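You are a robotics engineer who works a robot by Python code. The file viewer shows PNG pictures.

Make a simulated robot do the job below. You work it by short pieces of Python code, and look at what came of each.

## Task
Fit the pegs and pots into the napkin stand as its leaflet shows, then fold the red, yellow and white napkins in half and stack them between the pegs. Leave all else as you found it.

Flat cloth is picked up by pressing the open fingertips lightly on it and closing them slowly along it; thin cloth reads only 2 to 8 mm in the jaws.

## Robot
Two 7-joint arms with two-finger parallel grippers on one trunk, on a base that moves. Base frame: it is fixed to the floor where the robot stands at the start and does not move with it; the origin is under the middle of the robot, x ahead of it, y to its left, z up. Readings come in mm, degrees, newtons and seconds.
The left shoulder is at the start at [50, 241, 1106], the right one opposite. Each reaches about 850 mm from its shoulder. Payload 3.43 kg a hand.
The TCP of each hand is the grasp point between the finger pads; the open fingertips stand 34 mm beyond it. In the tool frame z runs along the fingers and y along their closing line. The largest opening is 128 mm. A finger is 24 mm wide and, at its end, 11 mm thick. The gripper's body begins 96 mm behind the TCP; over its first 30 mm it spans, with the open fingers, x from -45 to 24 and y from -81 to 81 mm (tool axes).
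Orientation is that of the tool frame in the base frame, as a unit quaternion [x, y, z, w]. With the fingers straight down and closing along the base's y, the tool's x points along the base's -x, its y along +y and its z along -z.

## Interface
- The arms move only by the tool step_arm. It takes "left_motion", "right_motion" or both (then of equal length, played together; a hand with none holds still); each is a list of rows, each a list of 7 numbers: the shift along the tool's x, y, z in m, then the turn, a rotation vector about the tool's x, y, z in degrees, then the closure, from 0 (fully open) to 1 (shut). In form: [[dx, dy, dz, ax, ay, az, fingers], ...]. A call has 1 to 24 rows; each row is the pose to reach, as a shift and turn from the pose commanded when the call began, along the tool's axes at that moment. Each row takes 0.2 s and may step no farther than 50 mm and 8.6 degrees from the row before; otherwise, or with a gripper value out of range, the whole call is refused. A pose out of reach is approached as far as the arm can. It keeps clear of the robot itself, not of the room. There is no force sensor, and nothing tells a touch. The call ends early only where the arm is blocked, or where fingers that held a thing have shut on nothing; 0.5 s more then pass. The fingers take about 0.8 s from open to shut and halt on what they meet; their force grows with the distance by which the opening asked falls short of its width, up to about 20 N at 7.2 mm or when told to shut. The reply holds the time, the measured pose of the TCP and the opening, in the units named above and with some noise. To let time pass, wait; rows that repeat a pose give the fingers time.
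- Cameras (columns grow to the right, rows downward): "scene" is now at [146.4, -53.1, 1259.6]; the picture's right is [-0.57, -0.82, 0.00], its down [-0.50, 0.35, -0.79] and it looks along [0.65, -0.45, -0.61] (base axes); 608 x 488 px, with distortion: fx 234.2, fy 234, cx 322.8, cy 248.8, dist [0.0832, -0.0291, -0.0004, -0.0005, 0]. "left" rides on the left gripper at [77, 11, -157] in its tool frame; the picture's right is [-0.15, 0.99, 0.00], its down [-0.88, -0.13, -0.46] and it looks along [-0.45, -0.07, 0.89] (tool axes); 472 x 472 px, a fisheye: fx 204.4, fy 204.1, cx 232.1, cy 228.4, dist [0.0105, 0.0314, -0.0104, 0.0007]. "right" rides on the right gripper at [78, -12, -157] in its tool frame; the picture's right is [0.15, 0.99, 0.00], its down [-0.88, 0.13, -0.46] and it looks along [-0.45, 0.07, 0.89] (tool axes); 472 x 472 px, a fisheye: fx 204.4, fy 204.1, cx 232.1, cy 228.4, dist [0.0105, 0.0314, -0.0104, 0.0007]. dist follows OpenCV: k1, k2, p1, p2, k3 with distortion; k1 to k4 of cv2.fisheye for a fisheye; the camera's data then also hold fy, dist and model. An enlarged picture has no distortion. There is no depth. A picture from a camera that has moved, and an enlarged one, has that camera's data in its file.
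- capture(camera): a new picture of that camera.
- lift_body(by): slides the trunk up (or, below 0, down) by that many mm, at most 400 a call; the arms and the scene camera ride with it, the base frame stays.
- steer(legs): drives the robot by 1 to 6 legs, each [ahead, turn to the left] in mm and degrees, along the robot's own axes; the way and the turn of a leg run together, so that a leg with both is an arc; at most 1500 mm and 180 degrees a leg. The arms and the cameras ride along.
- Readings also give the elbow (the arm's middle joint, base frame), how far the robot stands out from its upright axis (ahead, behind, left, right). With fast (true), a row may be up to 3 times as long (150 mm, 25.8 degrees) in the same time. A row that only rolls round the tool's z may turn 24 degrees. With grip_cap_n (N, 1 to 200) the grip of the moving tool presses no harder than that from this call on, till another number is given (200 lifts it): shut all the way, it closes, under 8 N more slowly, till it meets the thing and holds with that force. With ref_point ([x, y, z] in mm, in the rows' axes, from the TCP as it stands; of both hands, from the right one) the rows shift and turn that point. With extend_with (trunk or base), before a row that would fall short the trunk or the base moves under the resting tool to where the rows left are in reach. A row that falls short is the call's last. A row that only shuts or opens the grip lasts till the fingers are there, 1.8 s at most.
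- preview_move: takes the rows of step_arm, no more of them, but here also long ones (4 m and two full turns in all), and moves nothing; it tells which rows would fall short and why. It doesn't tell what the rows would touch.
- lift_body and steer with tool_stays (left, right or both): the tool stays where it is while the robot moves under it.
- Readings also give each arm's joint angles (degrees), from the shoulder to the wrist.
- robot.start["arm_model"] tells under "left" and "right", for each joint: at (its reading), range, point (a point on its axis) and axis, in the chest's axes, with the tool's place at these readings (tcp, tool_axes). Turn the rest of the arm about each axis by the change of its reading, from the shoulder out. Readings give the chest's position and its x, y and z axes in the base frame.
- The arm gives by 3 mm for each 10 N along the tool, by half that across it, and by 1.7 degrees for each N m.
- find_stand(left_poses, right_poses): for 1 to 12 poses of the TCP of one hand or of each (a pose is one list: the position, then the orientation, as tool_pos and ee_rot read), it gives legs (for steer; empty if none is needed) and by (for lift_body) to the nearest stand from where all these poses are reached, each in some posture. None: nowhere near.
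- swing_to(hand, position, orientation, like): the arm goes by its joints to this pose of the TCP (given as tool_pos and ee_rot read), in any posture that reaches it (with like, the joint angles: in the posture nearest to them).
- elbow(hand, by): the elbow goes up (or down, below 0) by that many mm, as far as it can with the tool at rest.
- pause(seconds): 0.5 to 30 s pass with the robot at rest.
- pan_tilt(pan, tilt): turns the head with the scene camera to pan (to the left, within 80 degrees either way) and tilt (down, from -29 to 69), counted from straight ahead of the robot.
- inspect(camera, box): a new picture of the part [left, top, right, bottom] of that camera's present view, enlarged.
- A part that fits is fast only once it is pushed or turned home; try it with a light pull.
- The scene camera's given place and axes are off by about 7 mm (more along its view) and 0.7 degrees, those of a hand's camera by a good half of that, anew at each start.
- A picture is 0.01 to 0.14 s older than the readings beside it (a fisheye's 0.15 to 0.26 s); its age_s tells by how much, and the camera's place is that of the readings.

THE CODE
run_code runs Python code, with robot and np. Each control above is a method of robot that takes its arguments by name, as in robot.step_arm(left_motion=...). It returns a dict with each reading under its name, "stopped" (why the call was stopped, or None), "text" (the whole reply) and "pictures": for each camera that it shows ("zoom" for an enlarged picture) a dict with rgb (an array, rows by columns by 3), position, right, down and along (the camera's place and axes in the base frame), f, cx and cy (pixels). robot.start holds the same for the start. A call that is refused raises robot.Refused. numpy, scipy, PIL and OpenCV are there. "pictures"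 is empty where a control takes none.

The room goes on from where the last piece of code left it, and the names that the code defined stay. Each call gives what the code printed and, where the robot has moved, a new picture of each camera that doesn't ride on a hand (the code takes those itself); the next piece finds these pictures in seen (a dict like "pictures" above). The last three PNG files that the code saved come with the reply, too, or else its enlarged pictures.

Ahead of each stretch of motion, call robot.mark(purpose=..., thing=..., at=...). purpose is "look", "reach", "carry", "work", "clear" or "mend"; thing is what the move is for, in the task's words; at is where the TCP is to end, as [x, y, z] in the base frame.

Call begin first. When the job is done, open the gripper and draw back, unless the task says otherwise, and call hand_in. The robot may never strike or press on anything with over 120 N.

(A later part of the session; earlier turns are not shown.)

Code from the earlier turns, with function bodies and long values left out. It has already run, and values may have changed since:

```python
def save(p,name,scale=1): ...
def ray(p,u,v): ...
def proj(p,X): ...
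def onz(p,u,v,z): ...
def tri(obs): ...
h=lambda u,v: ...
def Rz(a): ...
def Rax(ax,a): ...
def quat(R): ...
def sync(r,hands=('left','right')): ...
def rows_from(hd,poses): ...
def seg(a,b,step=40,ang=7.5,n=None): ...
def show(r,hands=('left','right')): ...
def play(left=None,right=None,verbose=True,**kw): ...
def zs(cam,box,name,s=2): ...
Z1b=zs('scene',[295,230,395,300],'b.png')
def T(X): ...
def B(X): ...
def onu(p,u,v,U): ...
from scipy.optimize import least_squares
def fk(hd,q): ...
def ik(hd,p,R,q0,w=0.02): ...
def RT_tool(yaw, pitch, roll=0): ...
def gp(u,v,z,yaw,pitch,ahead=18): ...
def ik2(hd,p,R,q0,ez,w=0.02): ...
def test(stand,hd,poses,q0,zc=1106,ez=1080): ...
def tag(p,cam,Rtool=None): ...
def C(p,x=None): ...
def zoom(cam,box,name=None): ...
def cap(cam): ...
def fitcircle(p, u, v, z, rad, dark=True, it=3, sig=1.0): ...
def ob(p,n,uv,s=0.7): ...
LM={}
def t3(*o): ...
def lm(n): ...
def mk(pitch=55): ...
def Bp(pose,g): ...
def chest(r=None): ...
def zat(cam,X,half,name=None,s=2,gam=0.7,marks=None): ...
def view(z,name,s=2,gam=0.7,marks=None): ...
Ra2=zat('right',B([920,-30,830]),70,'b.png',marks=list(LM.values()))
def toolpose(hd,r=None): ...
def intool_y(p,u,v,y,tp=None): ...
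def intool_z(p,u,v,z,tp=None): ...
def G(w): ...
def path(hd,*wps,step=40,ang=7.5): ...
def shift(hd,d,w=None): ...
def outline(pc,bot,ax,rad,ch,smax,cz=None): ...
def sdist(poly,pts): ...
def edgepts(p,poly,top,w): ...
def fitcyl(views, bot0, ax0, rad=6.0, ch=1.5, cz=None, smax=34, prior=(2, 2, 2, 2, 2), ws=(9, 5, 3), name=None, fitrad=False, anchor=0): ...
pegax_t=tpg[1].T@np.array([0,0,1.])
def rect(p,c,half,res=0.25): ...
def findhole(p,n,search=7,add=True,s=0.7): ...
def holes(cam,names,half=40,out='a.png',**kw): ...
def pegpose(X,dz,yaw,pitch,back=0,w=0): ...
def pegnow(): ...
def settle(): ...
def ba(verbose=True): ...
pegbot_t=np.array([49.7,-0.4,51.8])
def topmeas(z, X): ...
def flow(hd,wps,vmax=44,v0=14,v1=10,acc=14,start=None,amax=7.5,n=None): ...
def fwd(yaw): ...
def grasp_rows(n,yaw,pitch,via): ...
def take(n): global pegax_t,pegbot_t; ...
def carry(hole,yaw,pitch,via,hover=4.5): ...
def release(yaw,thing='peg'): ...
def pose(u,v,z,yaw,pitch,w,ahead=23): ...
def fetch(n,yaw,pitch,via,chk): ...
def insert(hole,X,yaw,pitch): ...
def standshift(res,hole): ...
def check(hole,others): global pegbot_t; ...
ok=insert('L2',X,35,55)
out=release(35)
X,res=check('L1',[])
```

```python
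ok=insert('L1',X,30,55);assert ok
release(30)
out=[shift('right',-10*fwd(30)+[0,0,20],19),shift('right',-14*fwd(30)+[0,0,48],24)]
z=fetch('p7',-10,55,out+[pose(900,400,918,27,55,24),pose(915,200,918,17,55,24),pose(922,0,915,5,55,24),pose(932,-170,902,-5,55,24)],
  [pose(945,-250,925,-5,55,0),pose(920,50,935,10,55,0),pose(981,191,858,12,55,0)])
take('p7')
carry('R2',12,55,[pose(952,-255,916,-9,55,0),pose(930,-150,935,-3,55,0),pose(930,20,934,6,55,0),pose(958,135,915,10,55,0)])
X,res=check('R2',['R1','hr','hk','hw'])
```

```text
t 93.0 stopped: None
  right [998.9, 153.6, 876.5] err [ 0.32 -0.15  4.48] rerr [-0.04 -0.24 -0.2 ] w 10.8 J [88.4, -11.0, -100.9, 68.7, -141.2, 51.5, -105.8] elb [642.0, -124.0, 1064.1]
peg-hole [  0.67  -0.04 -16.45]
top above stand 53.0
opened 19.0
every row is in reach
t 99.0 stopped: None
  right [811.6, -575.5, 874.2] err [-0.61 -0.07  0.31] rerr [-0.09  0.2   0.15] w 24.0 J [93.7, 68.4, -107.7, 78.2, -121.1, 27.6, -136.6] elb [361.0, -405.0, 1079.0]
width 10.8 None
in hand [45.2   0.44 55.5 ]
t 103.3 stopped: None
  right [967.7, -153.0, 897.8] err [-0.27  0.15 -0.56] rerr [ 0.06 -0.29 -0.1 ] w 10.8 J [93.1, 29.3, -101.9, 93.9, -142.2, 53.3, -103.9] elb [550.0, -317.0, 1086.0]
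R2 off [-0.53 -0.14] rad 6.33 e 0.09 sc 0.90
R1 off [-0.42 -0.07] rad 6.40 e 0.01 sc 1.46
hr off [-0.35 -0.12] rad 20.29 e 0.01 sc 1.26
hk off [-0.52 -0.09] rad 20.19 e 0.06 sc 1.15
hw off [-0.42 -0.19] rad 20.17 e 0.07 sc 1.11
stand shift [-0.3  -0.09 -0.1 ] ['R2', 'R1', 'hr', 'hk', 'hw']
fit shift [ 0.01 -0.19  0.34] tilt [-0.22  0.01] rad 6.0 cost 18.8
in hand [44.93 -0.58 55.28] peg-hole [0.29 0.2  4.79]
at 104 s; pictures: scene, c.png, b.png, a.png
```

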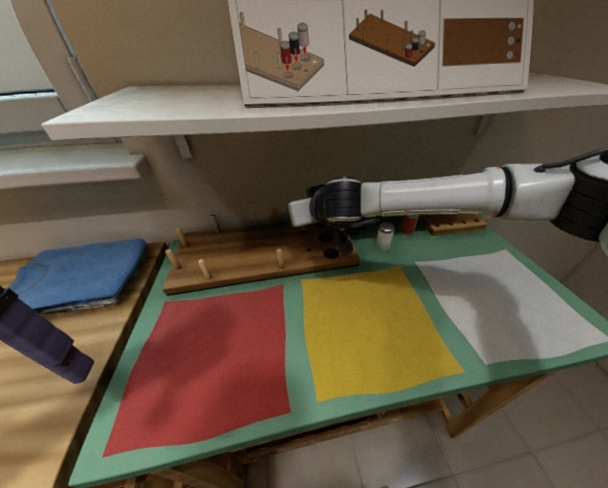

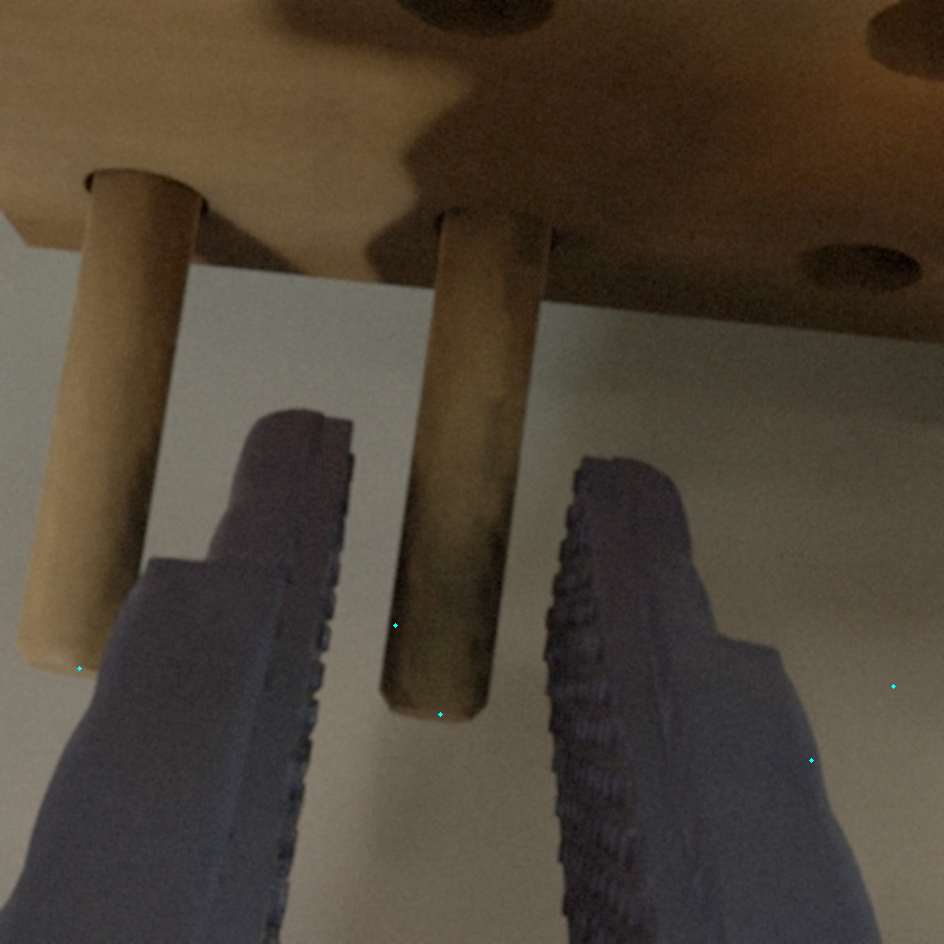

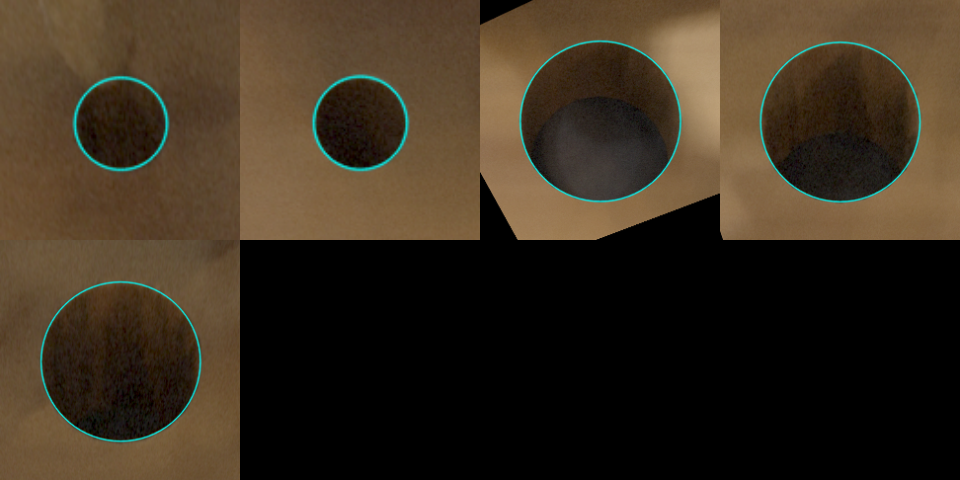

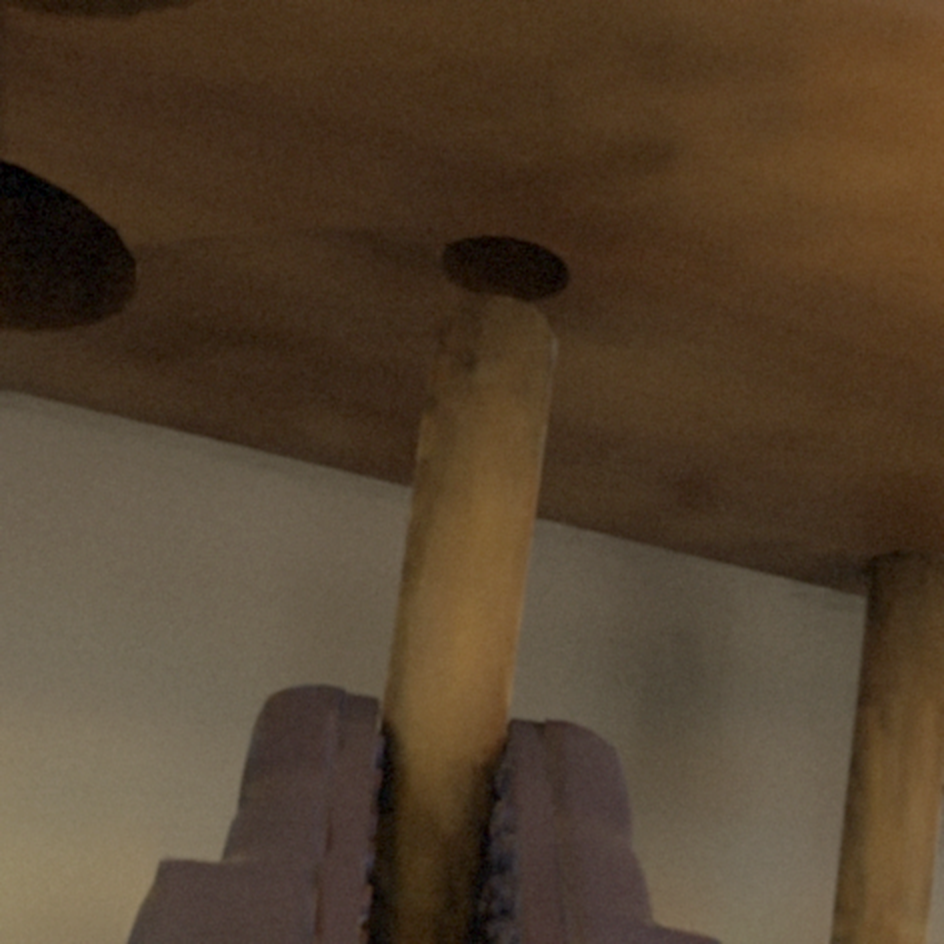

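```python
ok=insert('R2',X,12,55);assert ok
out=release(12)
z=fetch('p8',-12,55,out+[pose(930,90,914,7,55,24),pose(925,-50,914,0,55,24),pose(930,-200,898,-7,55,24)],
  [pose(945,-290,925,-5,55,0),pose(920,50,935,10,55,0),pose(901,191,858,14,55,0)])
take('p8')
Sp1=zat('scene',B([950,-35,835]),48);Sp1['x']=1
carry('R1',14,55,[pose(951,-293,916,-11,55,0),pose(928,-160,935,-3,55,0),pose(918,10,934,6,55,0),pose(903,130,918,12,55,0)])
X,res=check('R1',['hr','hk','hw'])
Rp1=zat('right',B([903,-14,830]),45);Rp2=zat('right',B([1000,17,830]),45)
view(Sp1,'c.png')
```

```text
t 105.2 stopped: None
  right [967.4, -153.0, 876.8] err [-0.3  -0.06  4.39] rerr [-0.12 -0.69 -0.05] w 10.8 J [90.5, 29.1, -102.4, 93.3, -146.1, 52.3, -101.8] elb [551.0, -317.0, 1073.0]
peg-hole [  0.57  -0.03 -16.37]
top above stand 53.0
opened 19.0
every row is in reach
t 109.9 stopped: None
  right [797.6, -612.3, 873.9] err [-0.07 -0.37  0.01] rerr [0.17 0.22 0.12] w 24.0 J [95.1, 68.4, -110.3, 72.1, -112.6, 24.7, -144.4] elb [361.0, -405.0, 1081.0]
width 10.8 None
in hand [45.14  0.11 54.97]
t 114.3 stopped: None
  right [893.0, -125.9, 898.0] err [-0.44  0.29 -0.01] rerr [-0.11  0.03 -0.  ] w 10.8 J [94.7, 35.9, -103.6, 113.0, -146.8, 61.3, -96.3] elb [523.0, -341.0, 1093.0]
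R1 off [-0.71 -0.41] rad 6.37 e 0.06 sc 1.58
hr off [-0.72 -0.26] rad 20.17 e 0.06 sc 1.07
hk off [-0.82 -0.38] rad 20.13 e 0.12 sc 1.26
hw off [-0.61 -0.44] rad 20.21 e 0.12 sc 0.98
stand shift [-0.37 -0.31 -0.18] ['R1', 'hr', 'hk', 'hw']
fit shift [-0.01 -0.04  0.4 ] tilt [-0.04 -0.01] rad 6.05 cost 18.4
in hand [44.83 -0.44 54.73] peg-hole [-0.26  0.01  5.56]
at 115 s; pictures: scene, b.png, a.png, c.png
```

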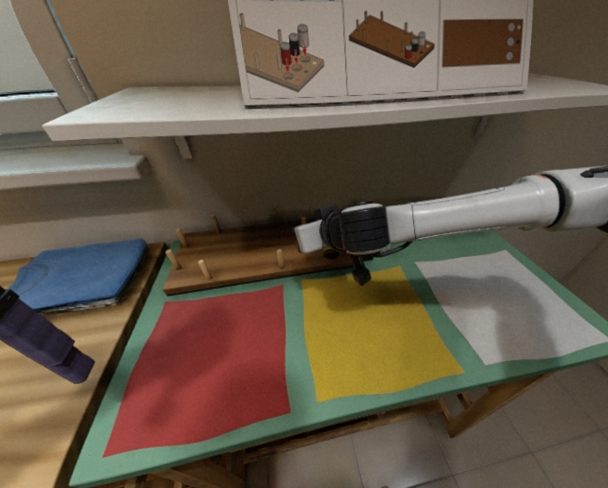

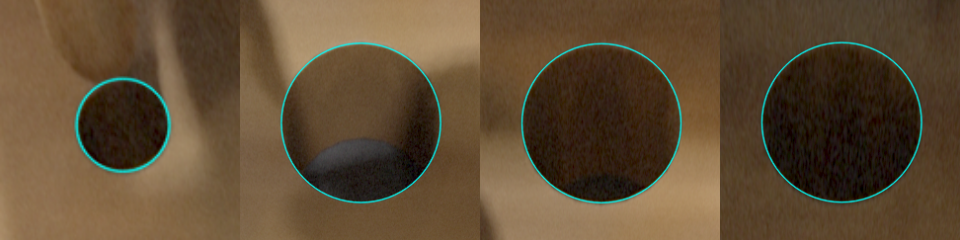

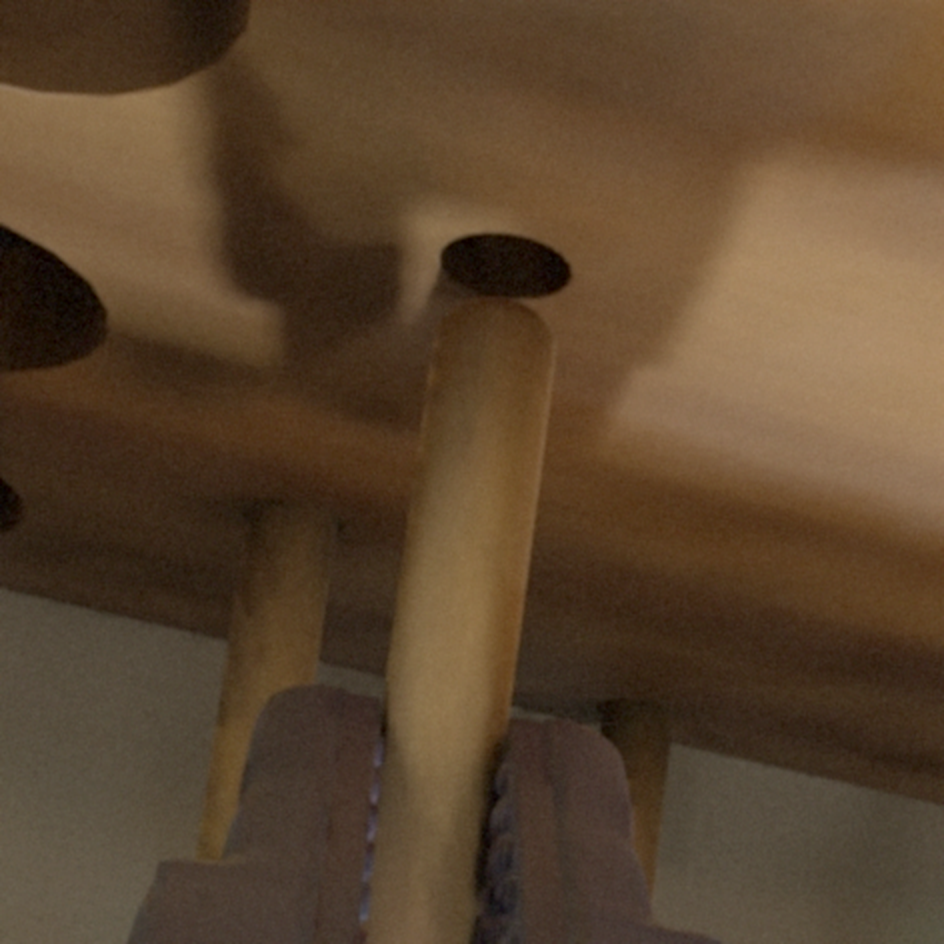

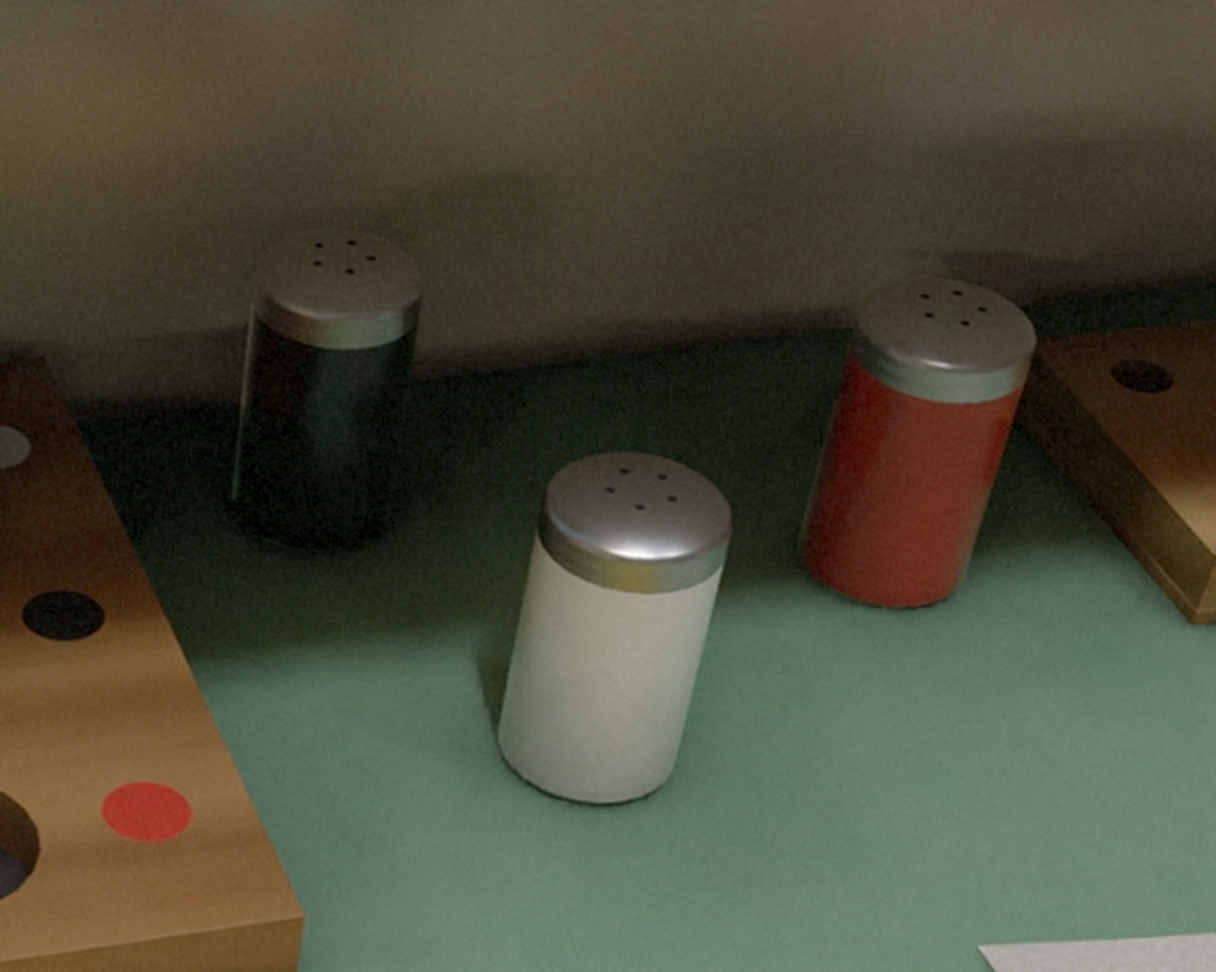

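```python
up=np.array([0,0,1.])
bw,aw=fitcyl([Sp1,Z1b,Ra2,Rp1],B([903,-13,802.4]),up,rad=19.3,ch=2,smax=45,prior=(5,5,1,.05,.05),ws=(12,6,3),name='a.png',fitrad=True);print(T(bw))
for zz in (864,866,868): print(zz,[T(onz(C(Sp1),*h(*q),zz)) for q in [(641.4,488.6),(341.6,255.8),(951.4,307.2)]])
view(Rp1,'b.png');view(Rp2,'c.png')
```

```text
fit shift [-2.44 -0.73 -1.16] tilt [ 0. -0.] rad 19.13 cost 78.9
[900.56 -13.73 801.24]
864 [array([909.65, -18.28, 864.  ]), array([1009.03,   12.09,  864.  ]), array([ 959.31, -113.76,  864.  ])]
866 [array([907.14, -16.81, 866.  ]), array([1005.97,   13.39,  866.  ]), array([ 956.53, -111.78,  866.  ])]
868 [array([904.64, -15.35, 868.  ]), array([1002.92,   14.68,  868.  ]), array([ 953.75, -109.79,  868.  ])]
at 115 s; pictures: b.png, c.png
```

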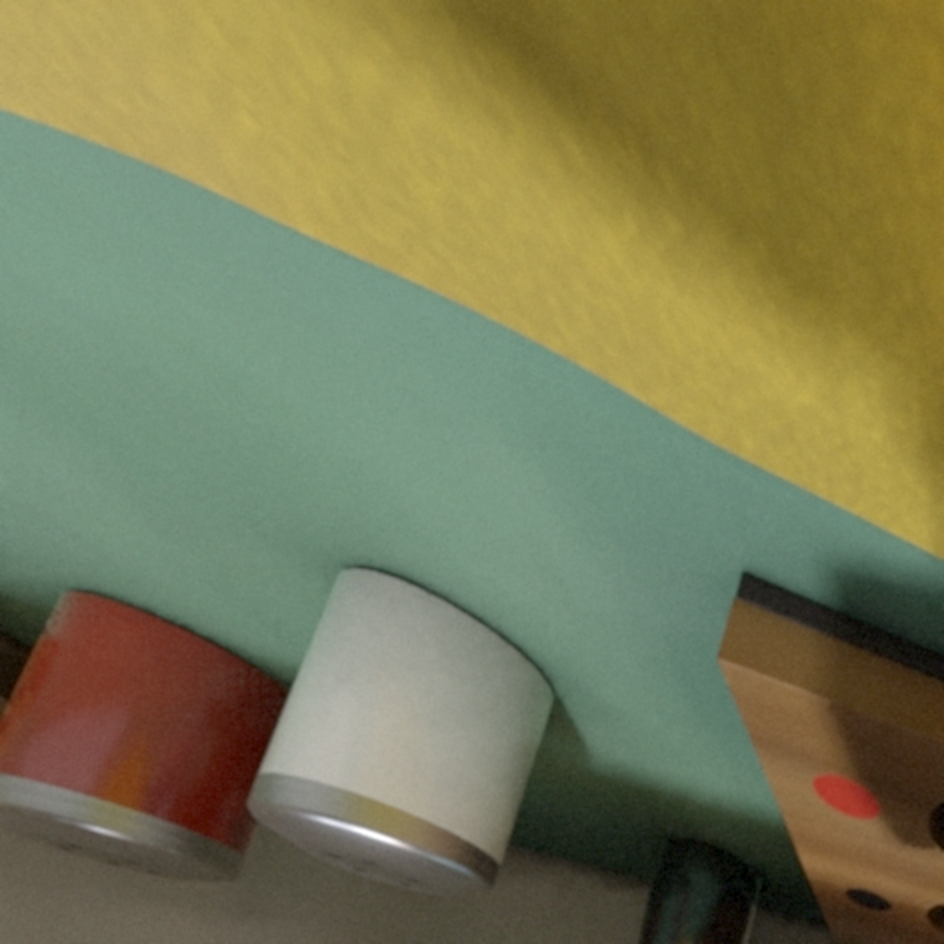

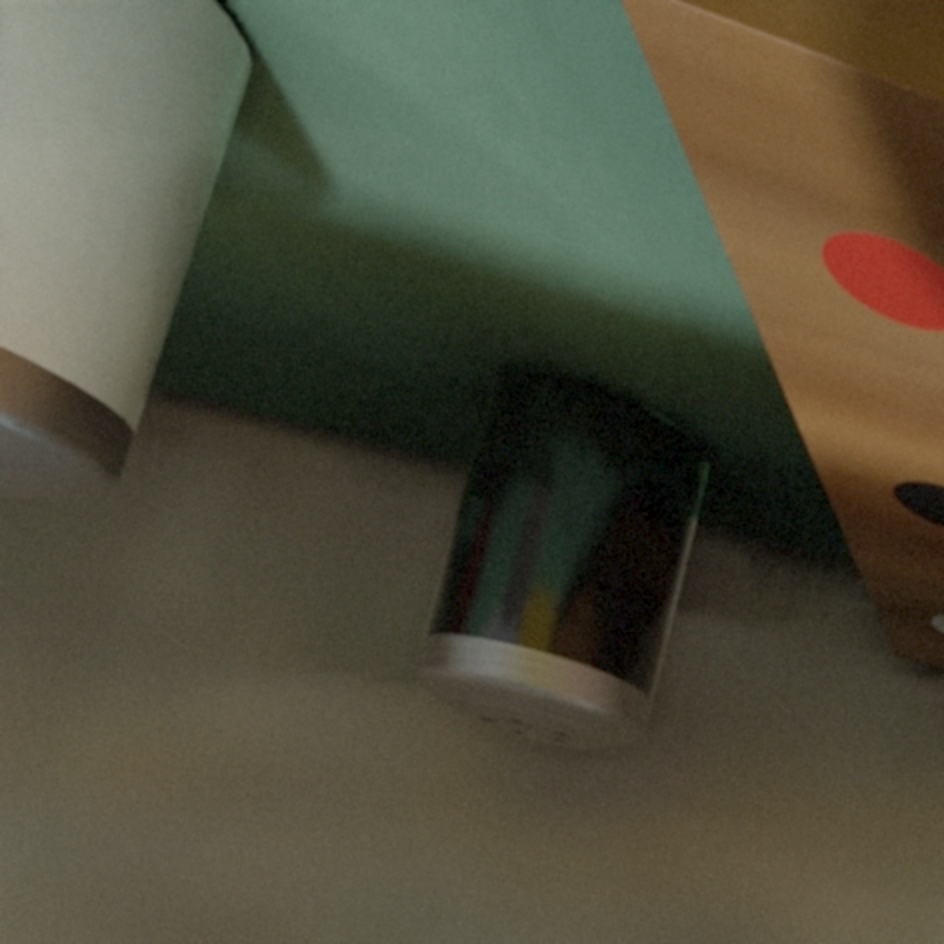

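```python
POT=dict(white=B([900.7,-13.5,802.4]),black=B([998.3,16.4,802.4]),red=B([949.6,-107,802.4]))
ok=insert('R1',X,14,55);assert ok
out=release(14)
def potrows(n,yaw,via):
    u,v,_=T(POT[n]);f=fwd(yaw)
    return flow('right',via+[pose(u-42*f[0],v-42*f[1],854,yaw,55,56,19),pose(u,v,848,yaw,55,56,19)],v1=8)
via=out+[pose(852,110,892,8,55,50),pose(848,15,872,1,55,56)]
rows=potrows('white',0,via)
pv=robot.preview_move(right_motion=rows_from('right',rows+[pose(915,70,890,4,55,0),pose(1006,138,856,6,55,0)]))['text'];print(pv);assert 'every row' in pv
robot.mark(purpose='reach',thing='white pot',at=rows[-1][0].round().tolist())
r=play(right=rows)
z=zat('right',POT['white']+[0,0,35],60,'a.png',marks=[POT['white']+[0,0,68.6]])
```

```text
t 116.1 stopped: None
  right [893.0, -126.0, 876.5] err [-0.01  0.32  4.56] rerr [-0.13 -0.38 -0.  ] w 10.8 J [91.7, 35.6, -104.5, 112.3, -151.2, 60.5, -94.5] elb [525.0, -340.0, 1079.0]
peg-hole [  0.36   0.31 -16.3 ]
top above stand 54.5
opened 19.0
every row is in reach
t 119.7 stopped: None
  right [826.6, -315.6, 859.0] err [-0.54 -0.18  0.1 ] rerr [ 0.09 -0.18  0.07] w 55.9 J [93.0, 61.6, -109.7, 116.0, -154.4, 52.5, -96.3] elb [398.0, -399.0, 1079.0]
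at 120 s; pictures: scene, a.png
```

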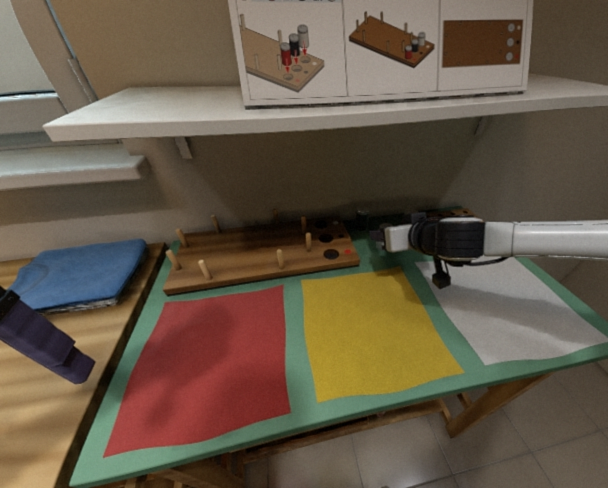

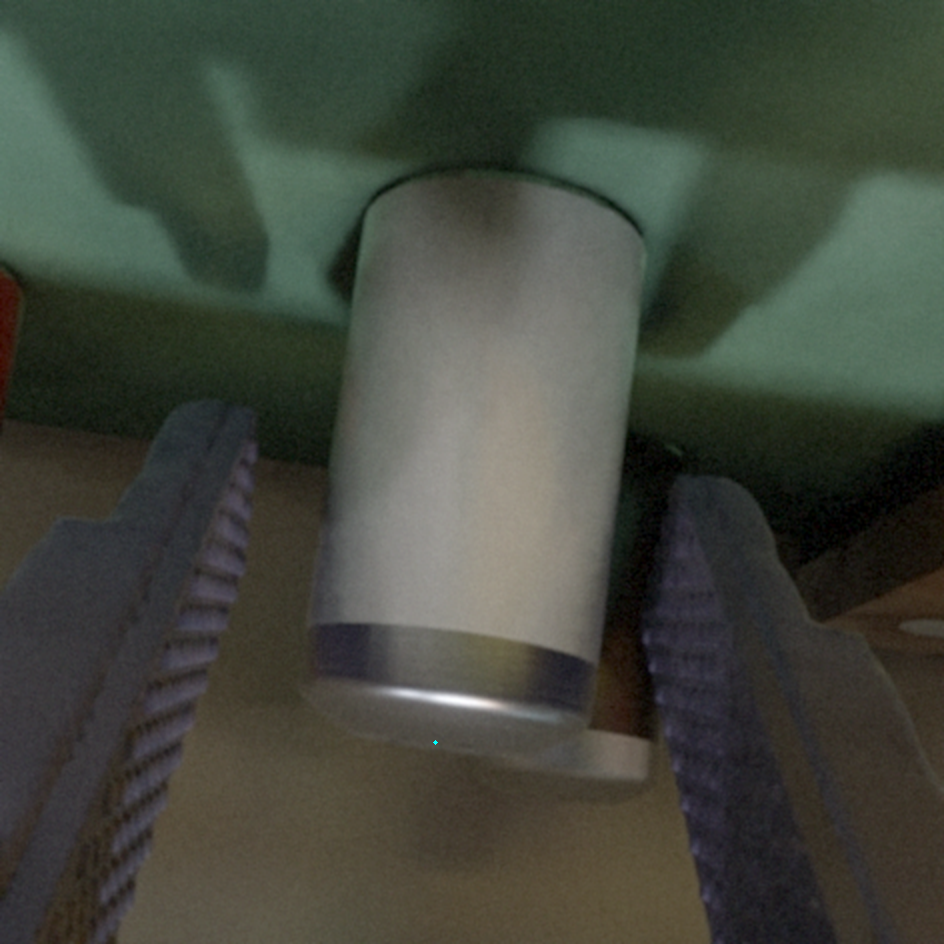

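```python
bw,aw=fitcyl([z,Sp1,Rp1],POT['white'],up,rad=19.1,ch=2,smax=30,prior=(3,3,1,.05,.05),ws=(10,5,3),fitrad=True,name='c.png');print(T(bw))
def takepot(X):
    global pegbot_t,pegax_t
    r=play(right=[shift('right',[0,0,0],0)],verbose=False);print('width',r['right_width'],r['stopped'])
    P_,R_=toolpose('right');pegax_t=R_.T@up
    X=np.array(X);X[2]=802.4
    pegbot_t=R_.T@(X-P_);print('in hand',pegbot_t);pegbot_t[1]=-0.5
    assert 34<r['right_width']<40
def carrypot(name,hole,yaw,via):
    rows=flow('right',[shift('right',[0,0,20])]+via+[pegpose(LM[hole],16,yaw,55,back=10),pegpose(LM[hole],6,yaw,55)],v0=10,v1=8,vmax=36)
    robot.mark(purpose='carry',thing=name+' pot',at=rows[-1][0].round().tolist())
    return play(right=rows)
def checkpot(hole,others):
    global pegbot_t
    settle()
    res=holes('right',others,half=42,out='b.png',add=False,search=5) if others else {}
    d=standshift(res,None) if others else B([-.35,-.2,-.2])
    z=zat('right',LM[hole]+[0,0,20],55)
    b_,a_=fitcyl([z],*pegnow(),rad=19.1,ch=2,smax=28,prior=(.5,2,.7,2,.3),name='c.png')
    P_,R_=toolpose('right');pegbot_t=R_.T@(b_-P_);print('in hand',pegbot_t,'pot-hole',T(b_-LM[hole]-d))
    an=np.linspace(0,2*np.pi,24,endpoint=False)
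    view(z,'a.png',marks=LM[hole]+d+20.2*np.c_[np.cos(an),np.sin(an),0*an])
    return LM[hole]+d
takepot(bw)
carrypot('white','hw',5,[pose(905,10,884,1,55,0,19),pose(925,85,892,3,55,0,19),pose(965,128,892,5,55,0,19)])
X=checkpot('hw',['hr','hk'])
```

```text
fit shift [-0.99  0.42 -0.69] tilt [-0.  0.] rad 19.03 cost 50.5
[899.71 -13.08 801.71]
width 37.2 None
in hand [38.3   0.32 44.82]
t 122.9 stopped: None
  right [978.8, -210.5, 888.6] err [ 0.48 -0.24  0.52] rerr [-0.02 -0.04  0.09] w 37.2 J [93.7, 30.3, -104.7, 88.1, -141.6, 51.9, -102.0] elb [546.0, -321.0, 1089.0]
hr off [-0.43  0.06] rad 20.26 e 0.00 sc 1.35
hk off [-0.65  0.07] rad 20.19 e 0.06 sc 1.24
stand shift [-0.32  0.12 -0.18] ['hr', 'hk']
fit shift [ 0.03  0.14 -1.58] tilt [ 0.24 -0.05] rad 19.07 cost 8.6
in hand [39.57 -0.36 45.76] pot-hole [ 0.45 -0.16  5.13]
at 123 s; pictures: scene, b.png, c.png, a.png
```

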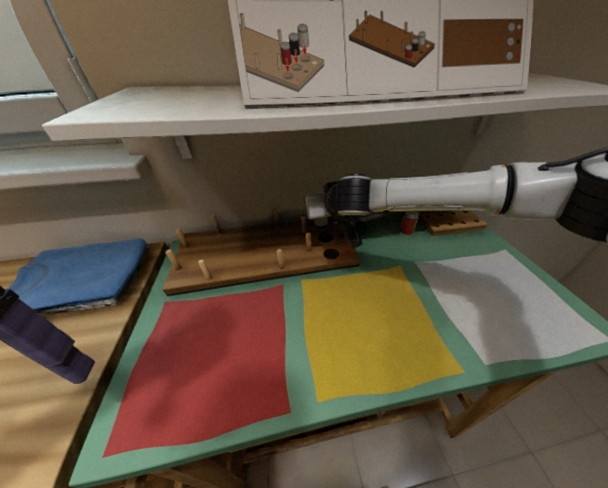

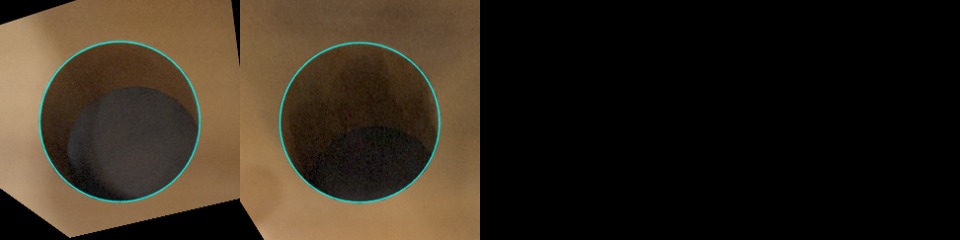

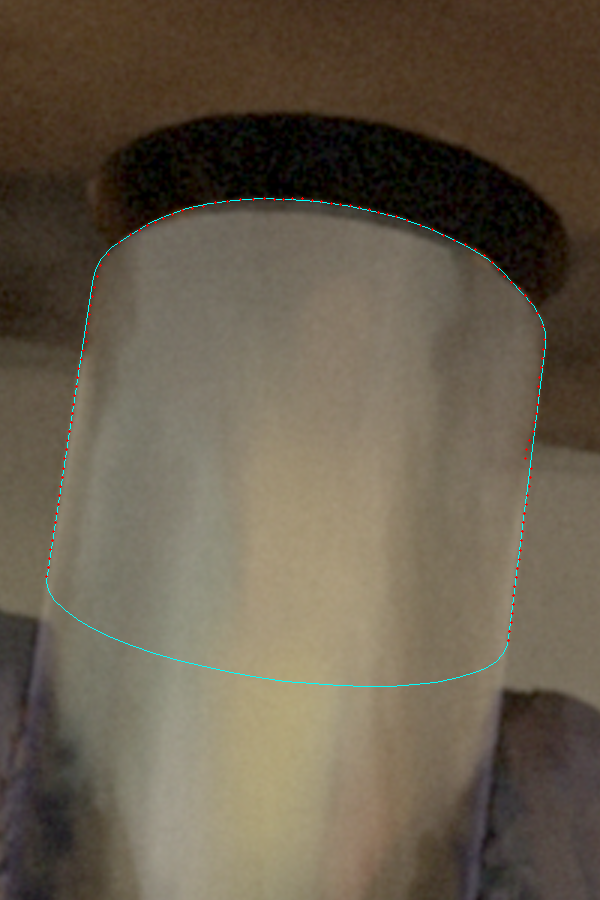

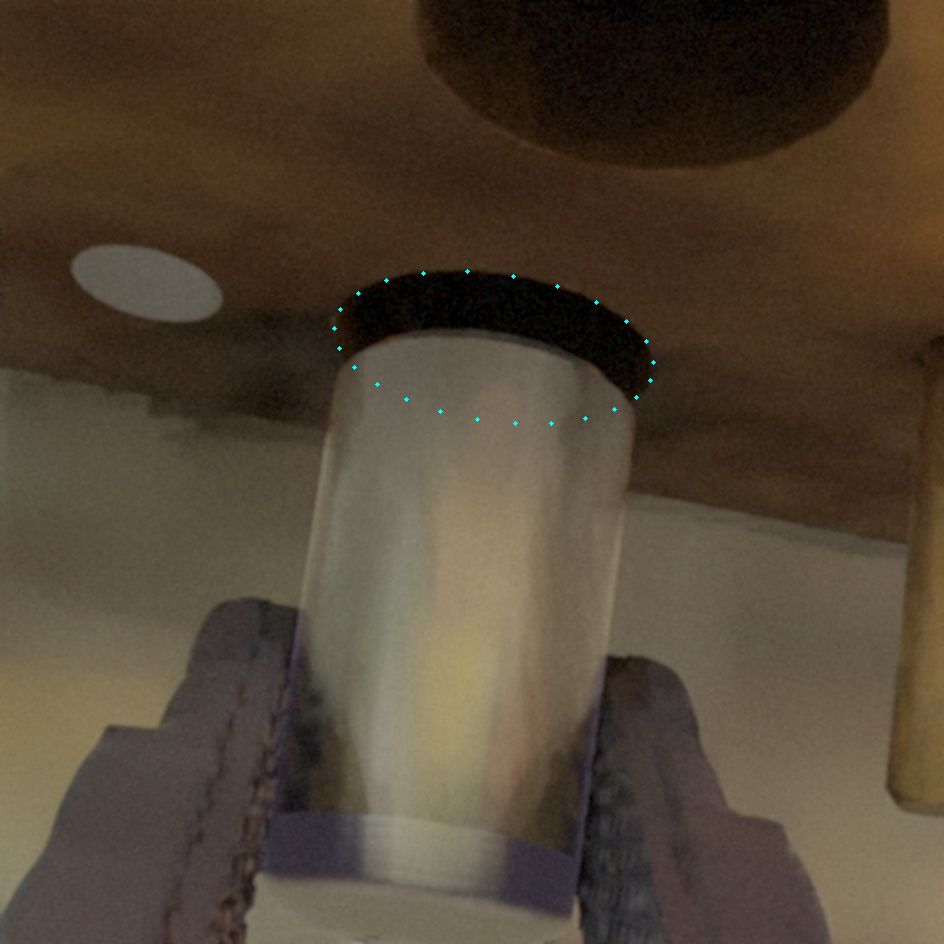

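```python
def insertpot(name,X,yaw):
    robot.mark(purpose='work',thing=name+' pot',at=pegpose(X,-17,yaw,55)[0].round().tolist())
    r=play(right=[pegpose(X,dz,yaw,55) for dz in (2,-1.5,-6,-12,-17,-21)])
    d=T(pegnow()[0]-X);print('pot-hole',d)
    z=zat('right',X+[0,0,24],55,'a.png',marks=[X+[0,0,52.5]])
    return -18.8<d[2]<-15.3
print(insertpot('white',X,5))
```

```text
t 124.9 stopped: None
  right [977.7, -210.2, 867.4] err [-0.27 -0.04  4.92] rerr [-0.25 -0.27 -0.02] w 37.2 J [91.1, 29.9, -105.2, 87.5, -145.2, 51.1, -99.8] elb [548.0, -320.0, 1076.0]
pot-hole [  0.1   -0.28 -16.  ]
True
at 125 s; pictures: scene, a.png
```

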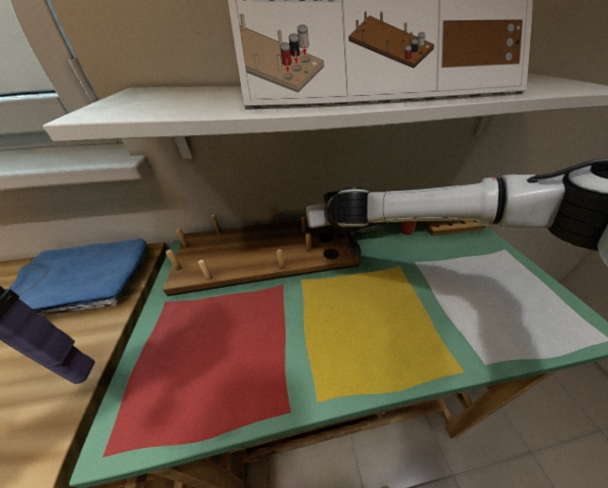

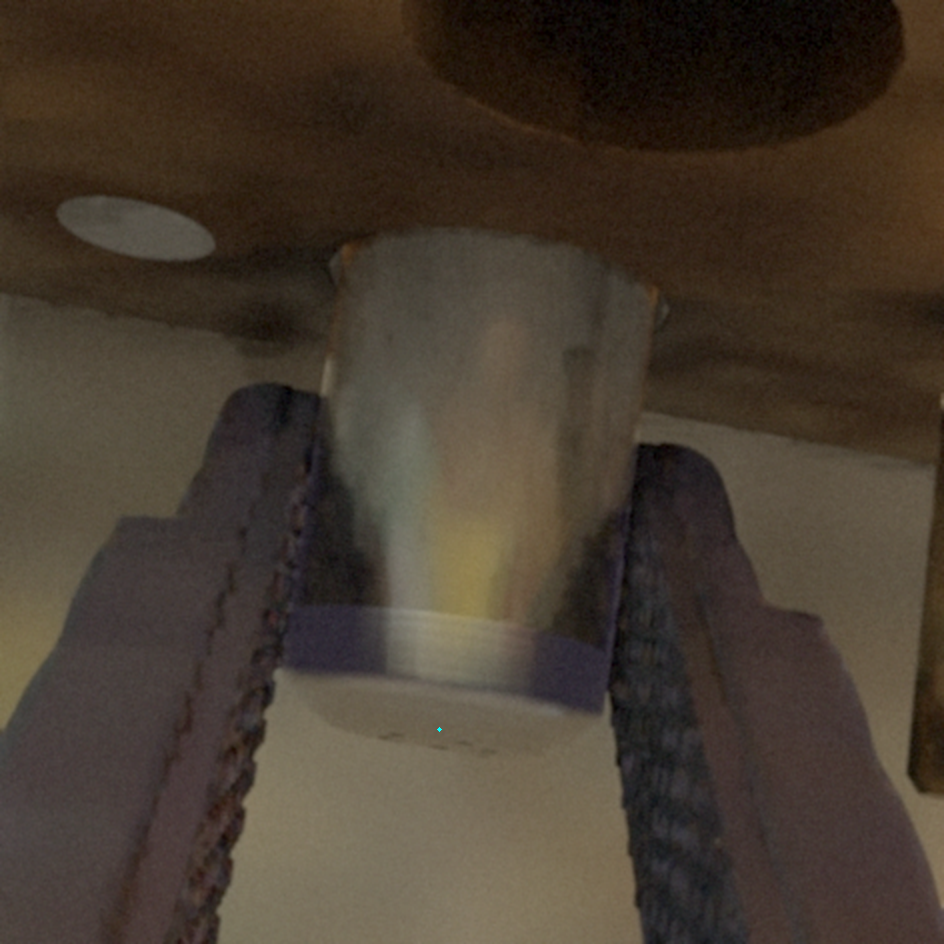

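```python
def releasepot(name,yaw):
    robot.mark(purpose='clear',thing=name+' pot',at=shift('right',-55*fwd(yaw)+[0,0,18])[0].round().tolist())
    r=play(right=[shift('right',[0,0,4.8],0),shift('right',[0,0,4.8],47)],verbose=False);print('opened',r['right_width'])
    assert r['right_width']>43
    return [shift('right',-25*fwd(yaw)+[0,0,8],47),shift('right',-54*fwd(yaw)+[0,0,16],47)]
def potrows(n,yaw,via):
    u,v,_=T(POT[n]);f=fwd(yaw)
    return flow('right',via+[pose(u-48*f[0],v-48*f[1],854,yaw,55,56,19),pose(u,v,848,yaw,55,56,19)],v1=8,vmax=36)
out=releasepot('white',5)
rows=potrows('black',0,out+[pose(940,75,868,2,55,56,19)])
robot.mark(purpose='reach',thing='black pot',at=rows[-1][0].round().tolist())
r=play(right=rows)
z=zat('right',POT['black']+[0,0,35],60,'a.png',gam=.55,marks=[POT['black']+[0,0,68.8]])
bk,ak=fitcyl([z,Sp1,Rp2],POT['black']-[0,0,1],up,rad=19.1,ch=2,smax=50,prior=(1,2,.5,.05,.05),ws=(8,5,3),name='c.png');print(T(bk))
```

```text
opened 47.0
t 128.0 stopped: None
  right [928.6, -321.0, 858.8] err [-0.48 -0.3  -0.1 ] rerr [ 0.21 -0.09 -0.14] w 56.2 J [91.5, 45.1, -107.1, 92.4, -146.2, 46.1, -101.6] elb [482.0, -368.0, 1077.0]
fit shift [-0.12 -0.44  0.64] tilt [-0.01  0.  ] rad 18.18 cost 72.5
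[998.18  15.96 802.04]
at 128 s; pictures: scene, a.png, c.png
```

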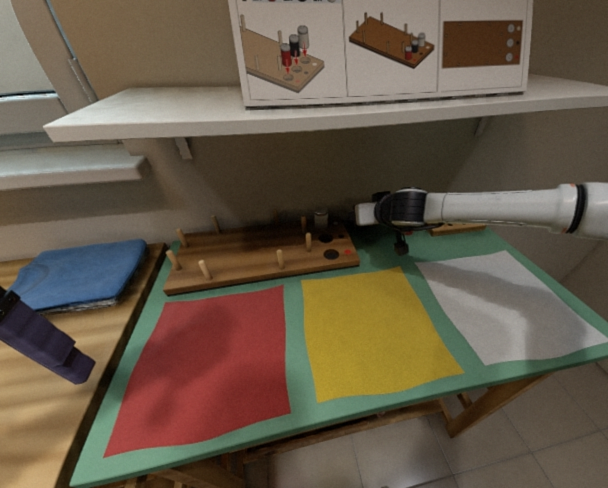

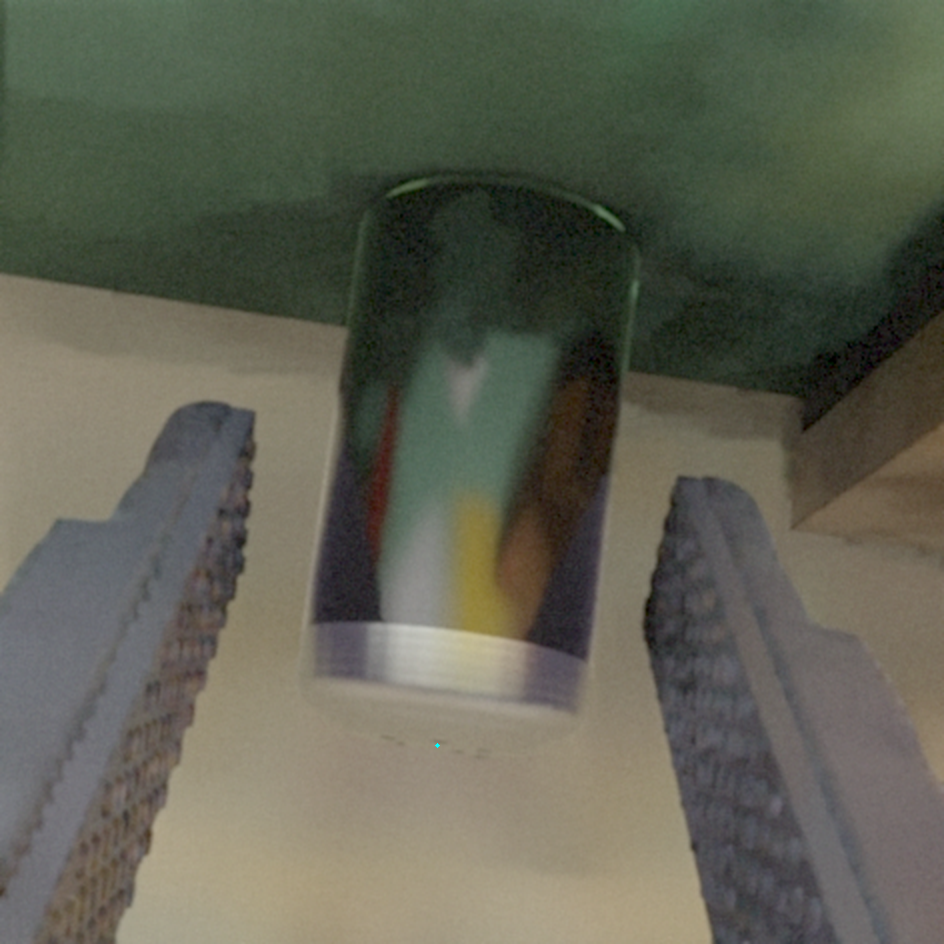

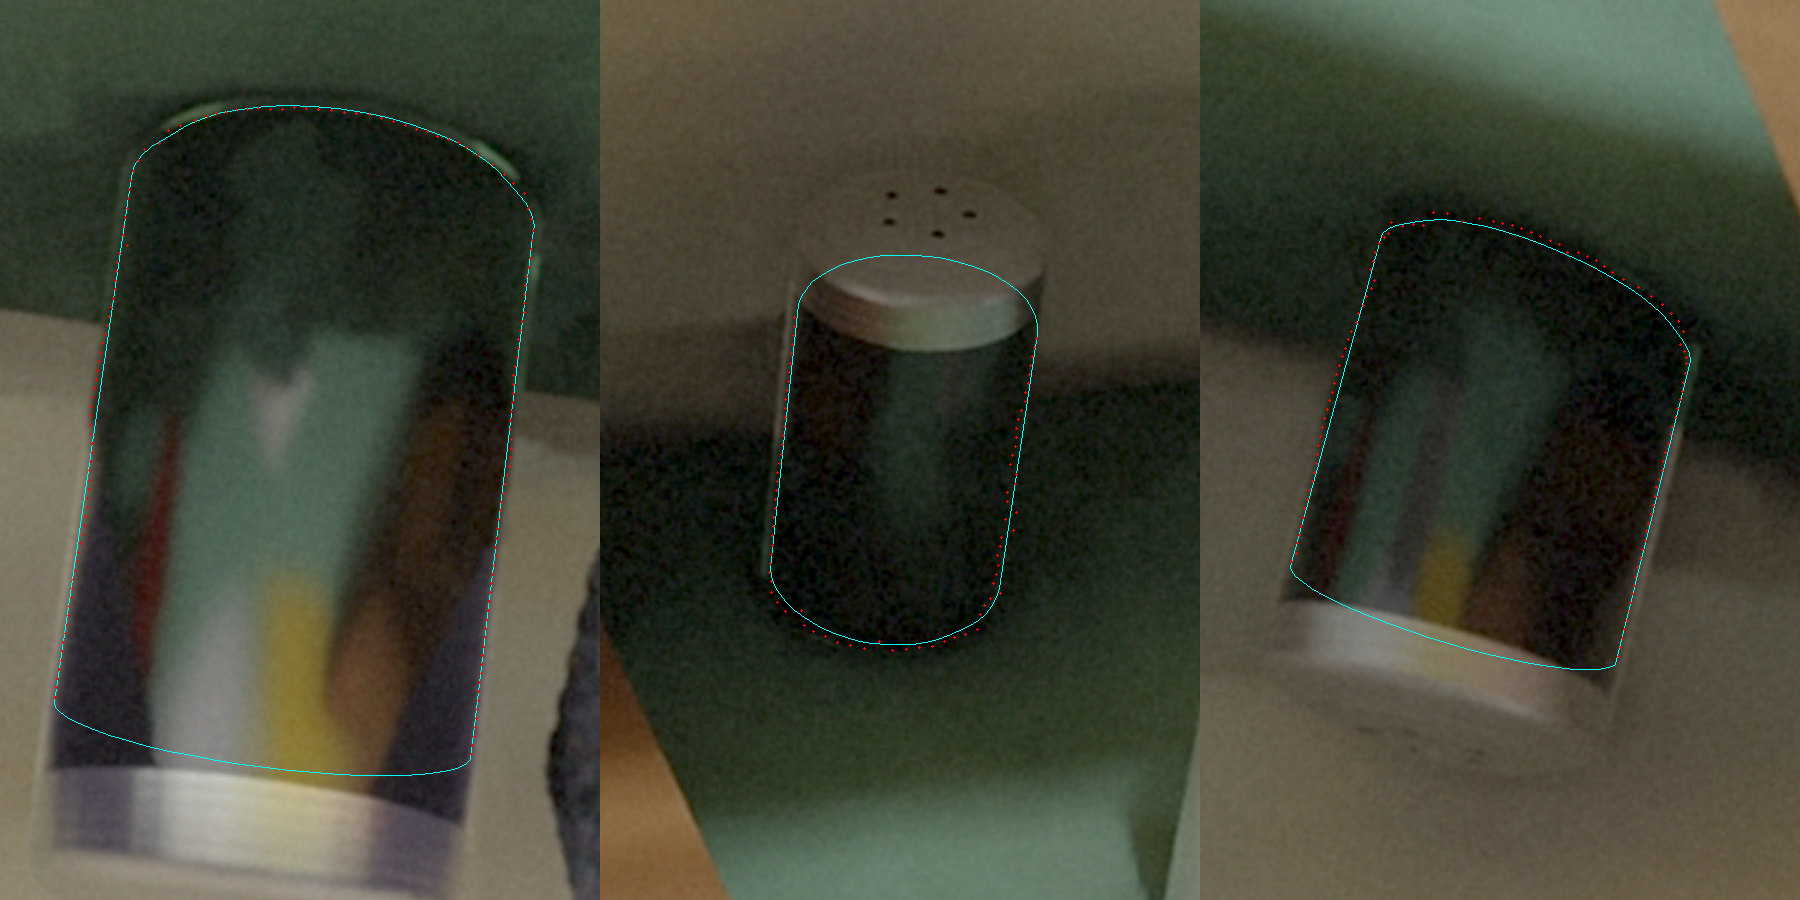

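```python
takepot(B([997.7,16,0]));pegbot_t=pegbot_t-1.2*pegax_t;keep=pegbot_t.copy()
carrypot('black','hk',6,[pose(975,30,884,1,55,0,19),pose(938,85,892,4,55,0,19)])
X=checkpot('hk',['hr']);print(keep)
```

```text
width 37.2 None
in hand [37.49 -0.62 45.14]
STOPPED time: 130.7
left_tool_pos: [776.8, 308.7, 969.8]
left_ee_rot: [0.174, 0.985, -0.001, 0.001]
left_width: 127.9
left_joint angles: [101.1, 69.7, -74.1, 126.0, -70.7, 108.5, -120.1]
left_elbow: [709.0, 584.0, 1104.0]
right_tool_pos: [903.8, -198.2, 901.1]
right_ee_rot: [0.115, 0.88, -0.058, 0.457]
right_width: 0.0
right_joint angles: [97.0, 39.8, -105.6, 108.3, -144.6, 60.6, -95.5]
right_elbow: [505.0, -353.0, 1100.0]
right joints allow a turn about the tool's z of: [310.0, -110.0]
trunk travel left (down, up): [-246.0, 155.0]
robot x, y, heading: [369.6, 147.0, -19.8]
stands out: [660.0, 280.0, 590.0, 490.0]
chest position: [368.3, 148.3, 1074.7]
chest axes: [[0.9403, -0.3403, 0.0], [0.3403, 0.9403, -0.0001], [0.0001, 0.0001, 1.0]]
head pan, tilt: [-12.0, 42.0]
stopped in row 6 (right hand): the held thing left the tool; the commanded pose is now the measured one
t 130.7 stopped: stopped in row 6 (right hand): the held thing left the tool; the commanded pose is now the measured one
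  right [903.8, -198.2, 901.1] err [-12.88 -10.29  12.27] rerr [ 0.2   0.09 -0.8 ] w 0.0 J [97.0, 39.8, -105.6, 108.3, -144.6, 60.6, -95.5] elb [505.0, -353.0, 1100.0]
hr off [-0.96 -0.27] rad 20.13 e 0.06 sc 1.22
stand shift [-0.52 -0.13 -0.24] ['hr']
fit shift [ 0.01 -0.13  2.02] tilt [-0.05  0.01] rad 19.1 cost 14.7
in hand [36.83 -0.62 44.66] pot-hole [ -8.15 -13.88  20.69]
[38.48 -0.5  45.83]
at 131 s; pictures: scene, b.png, c.png, a.png
```

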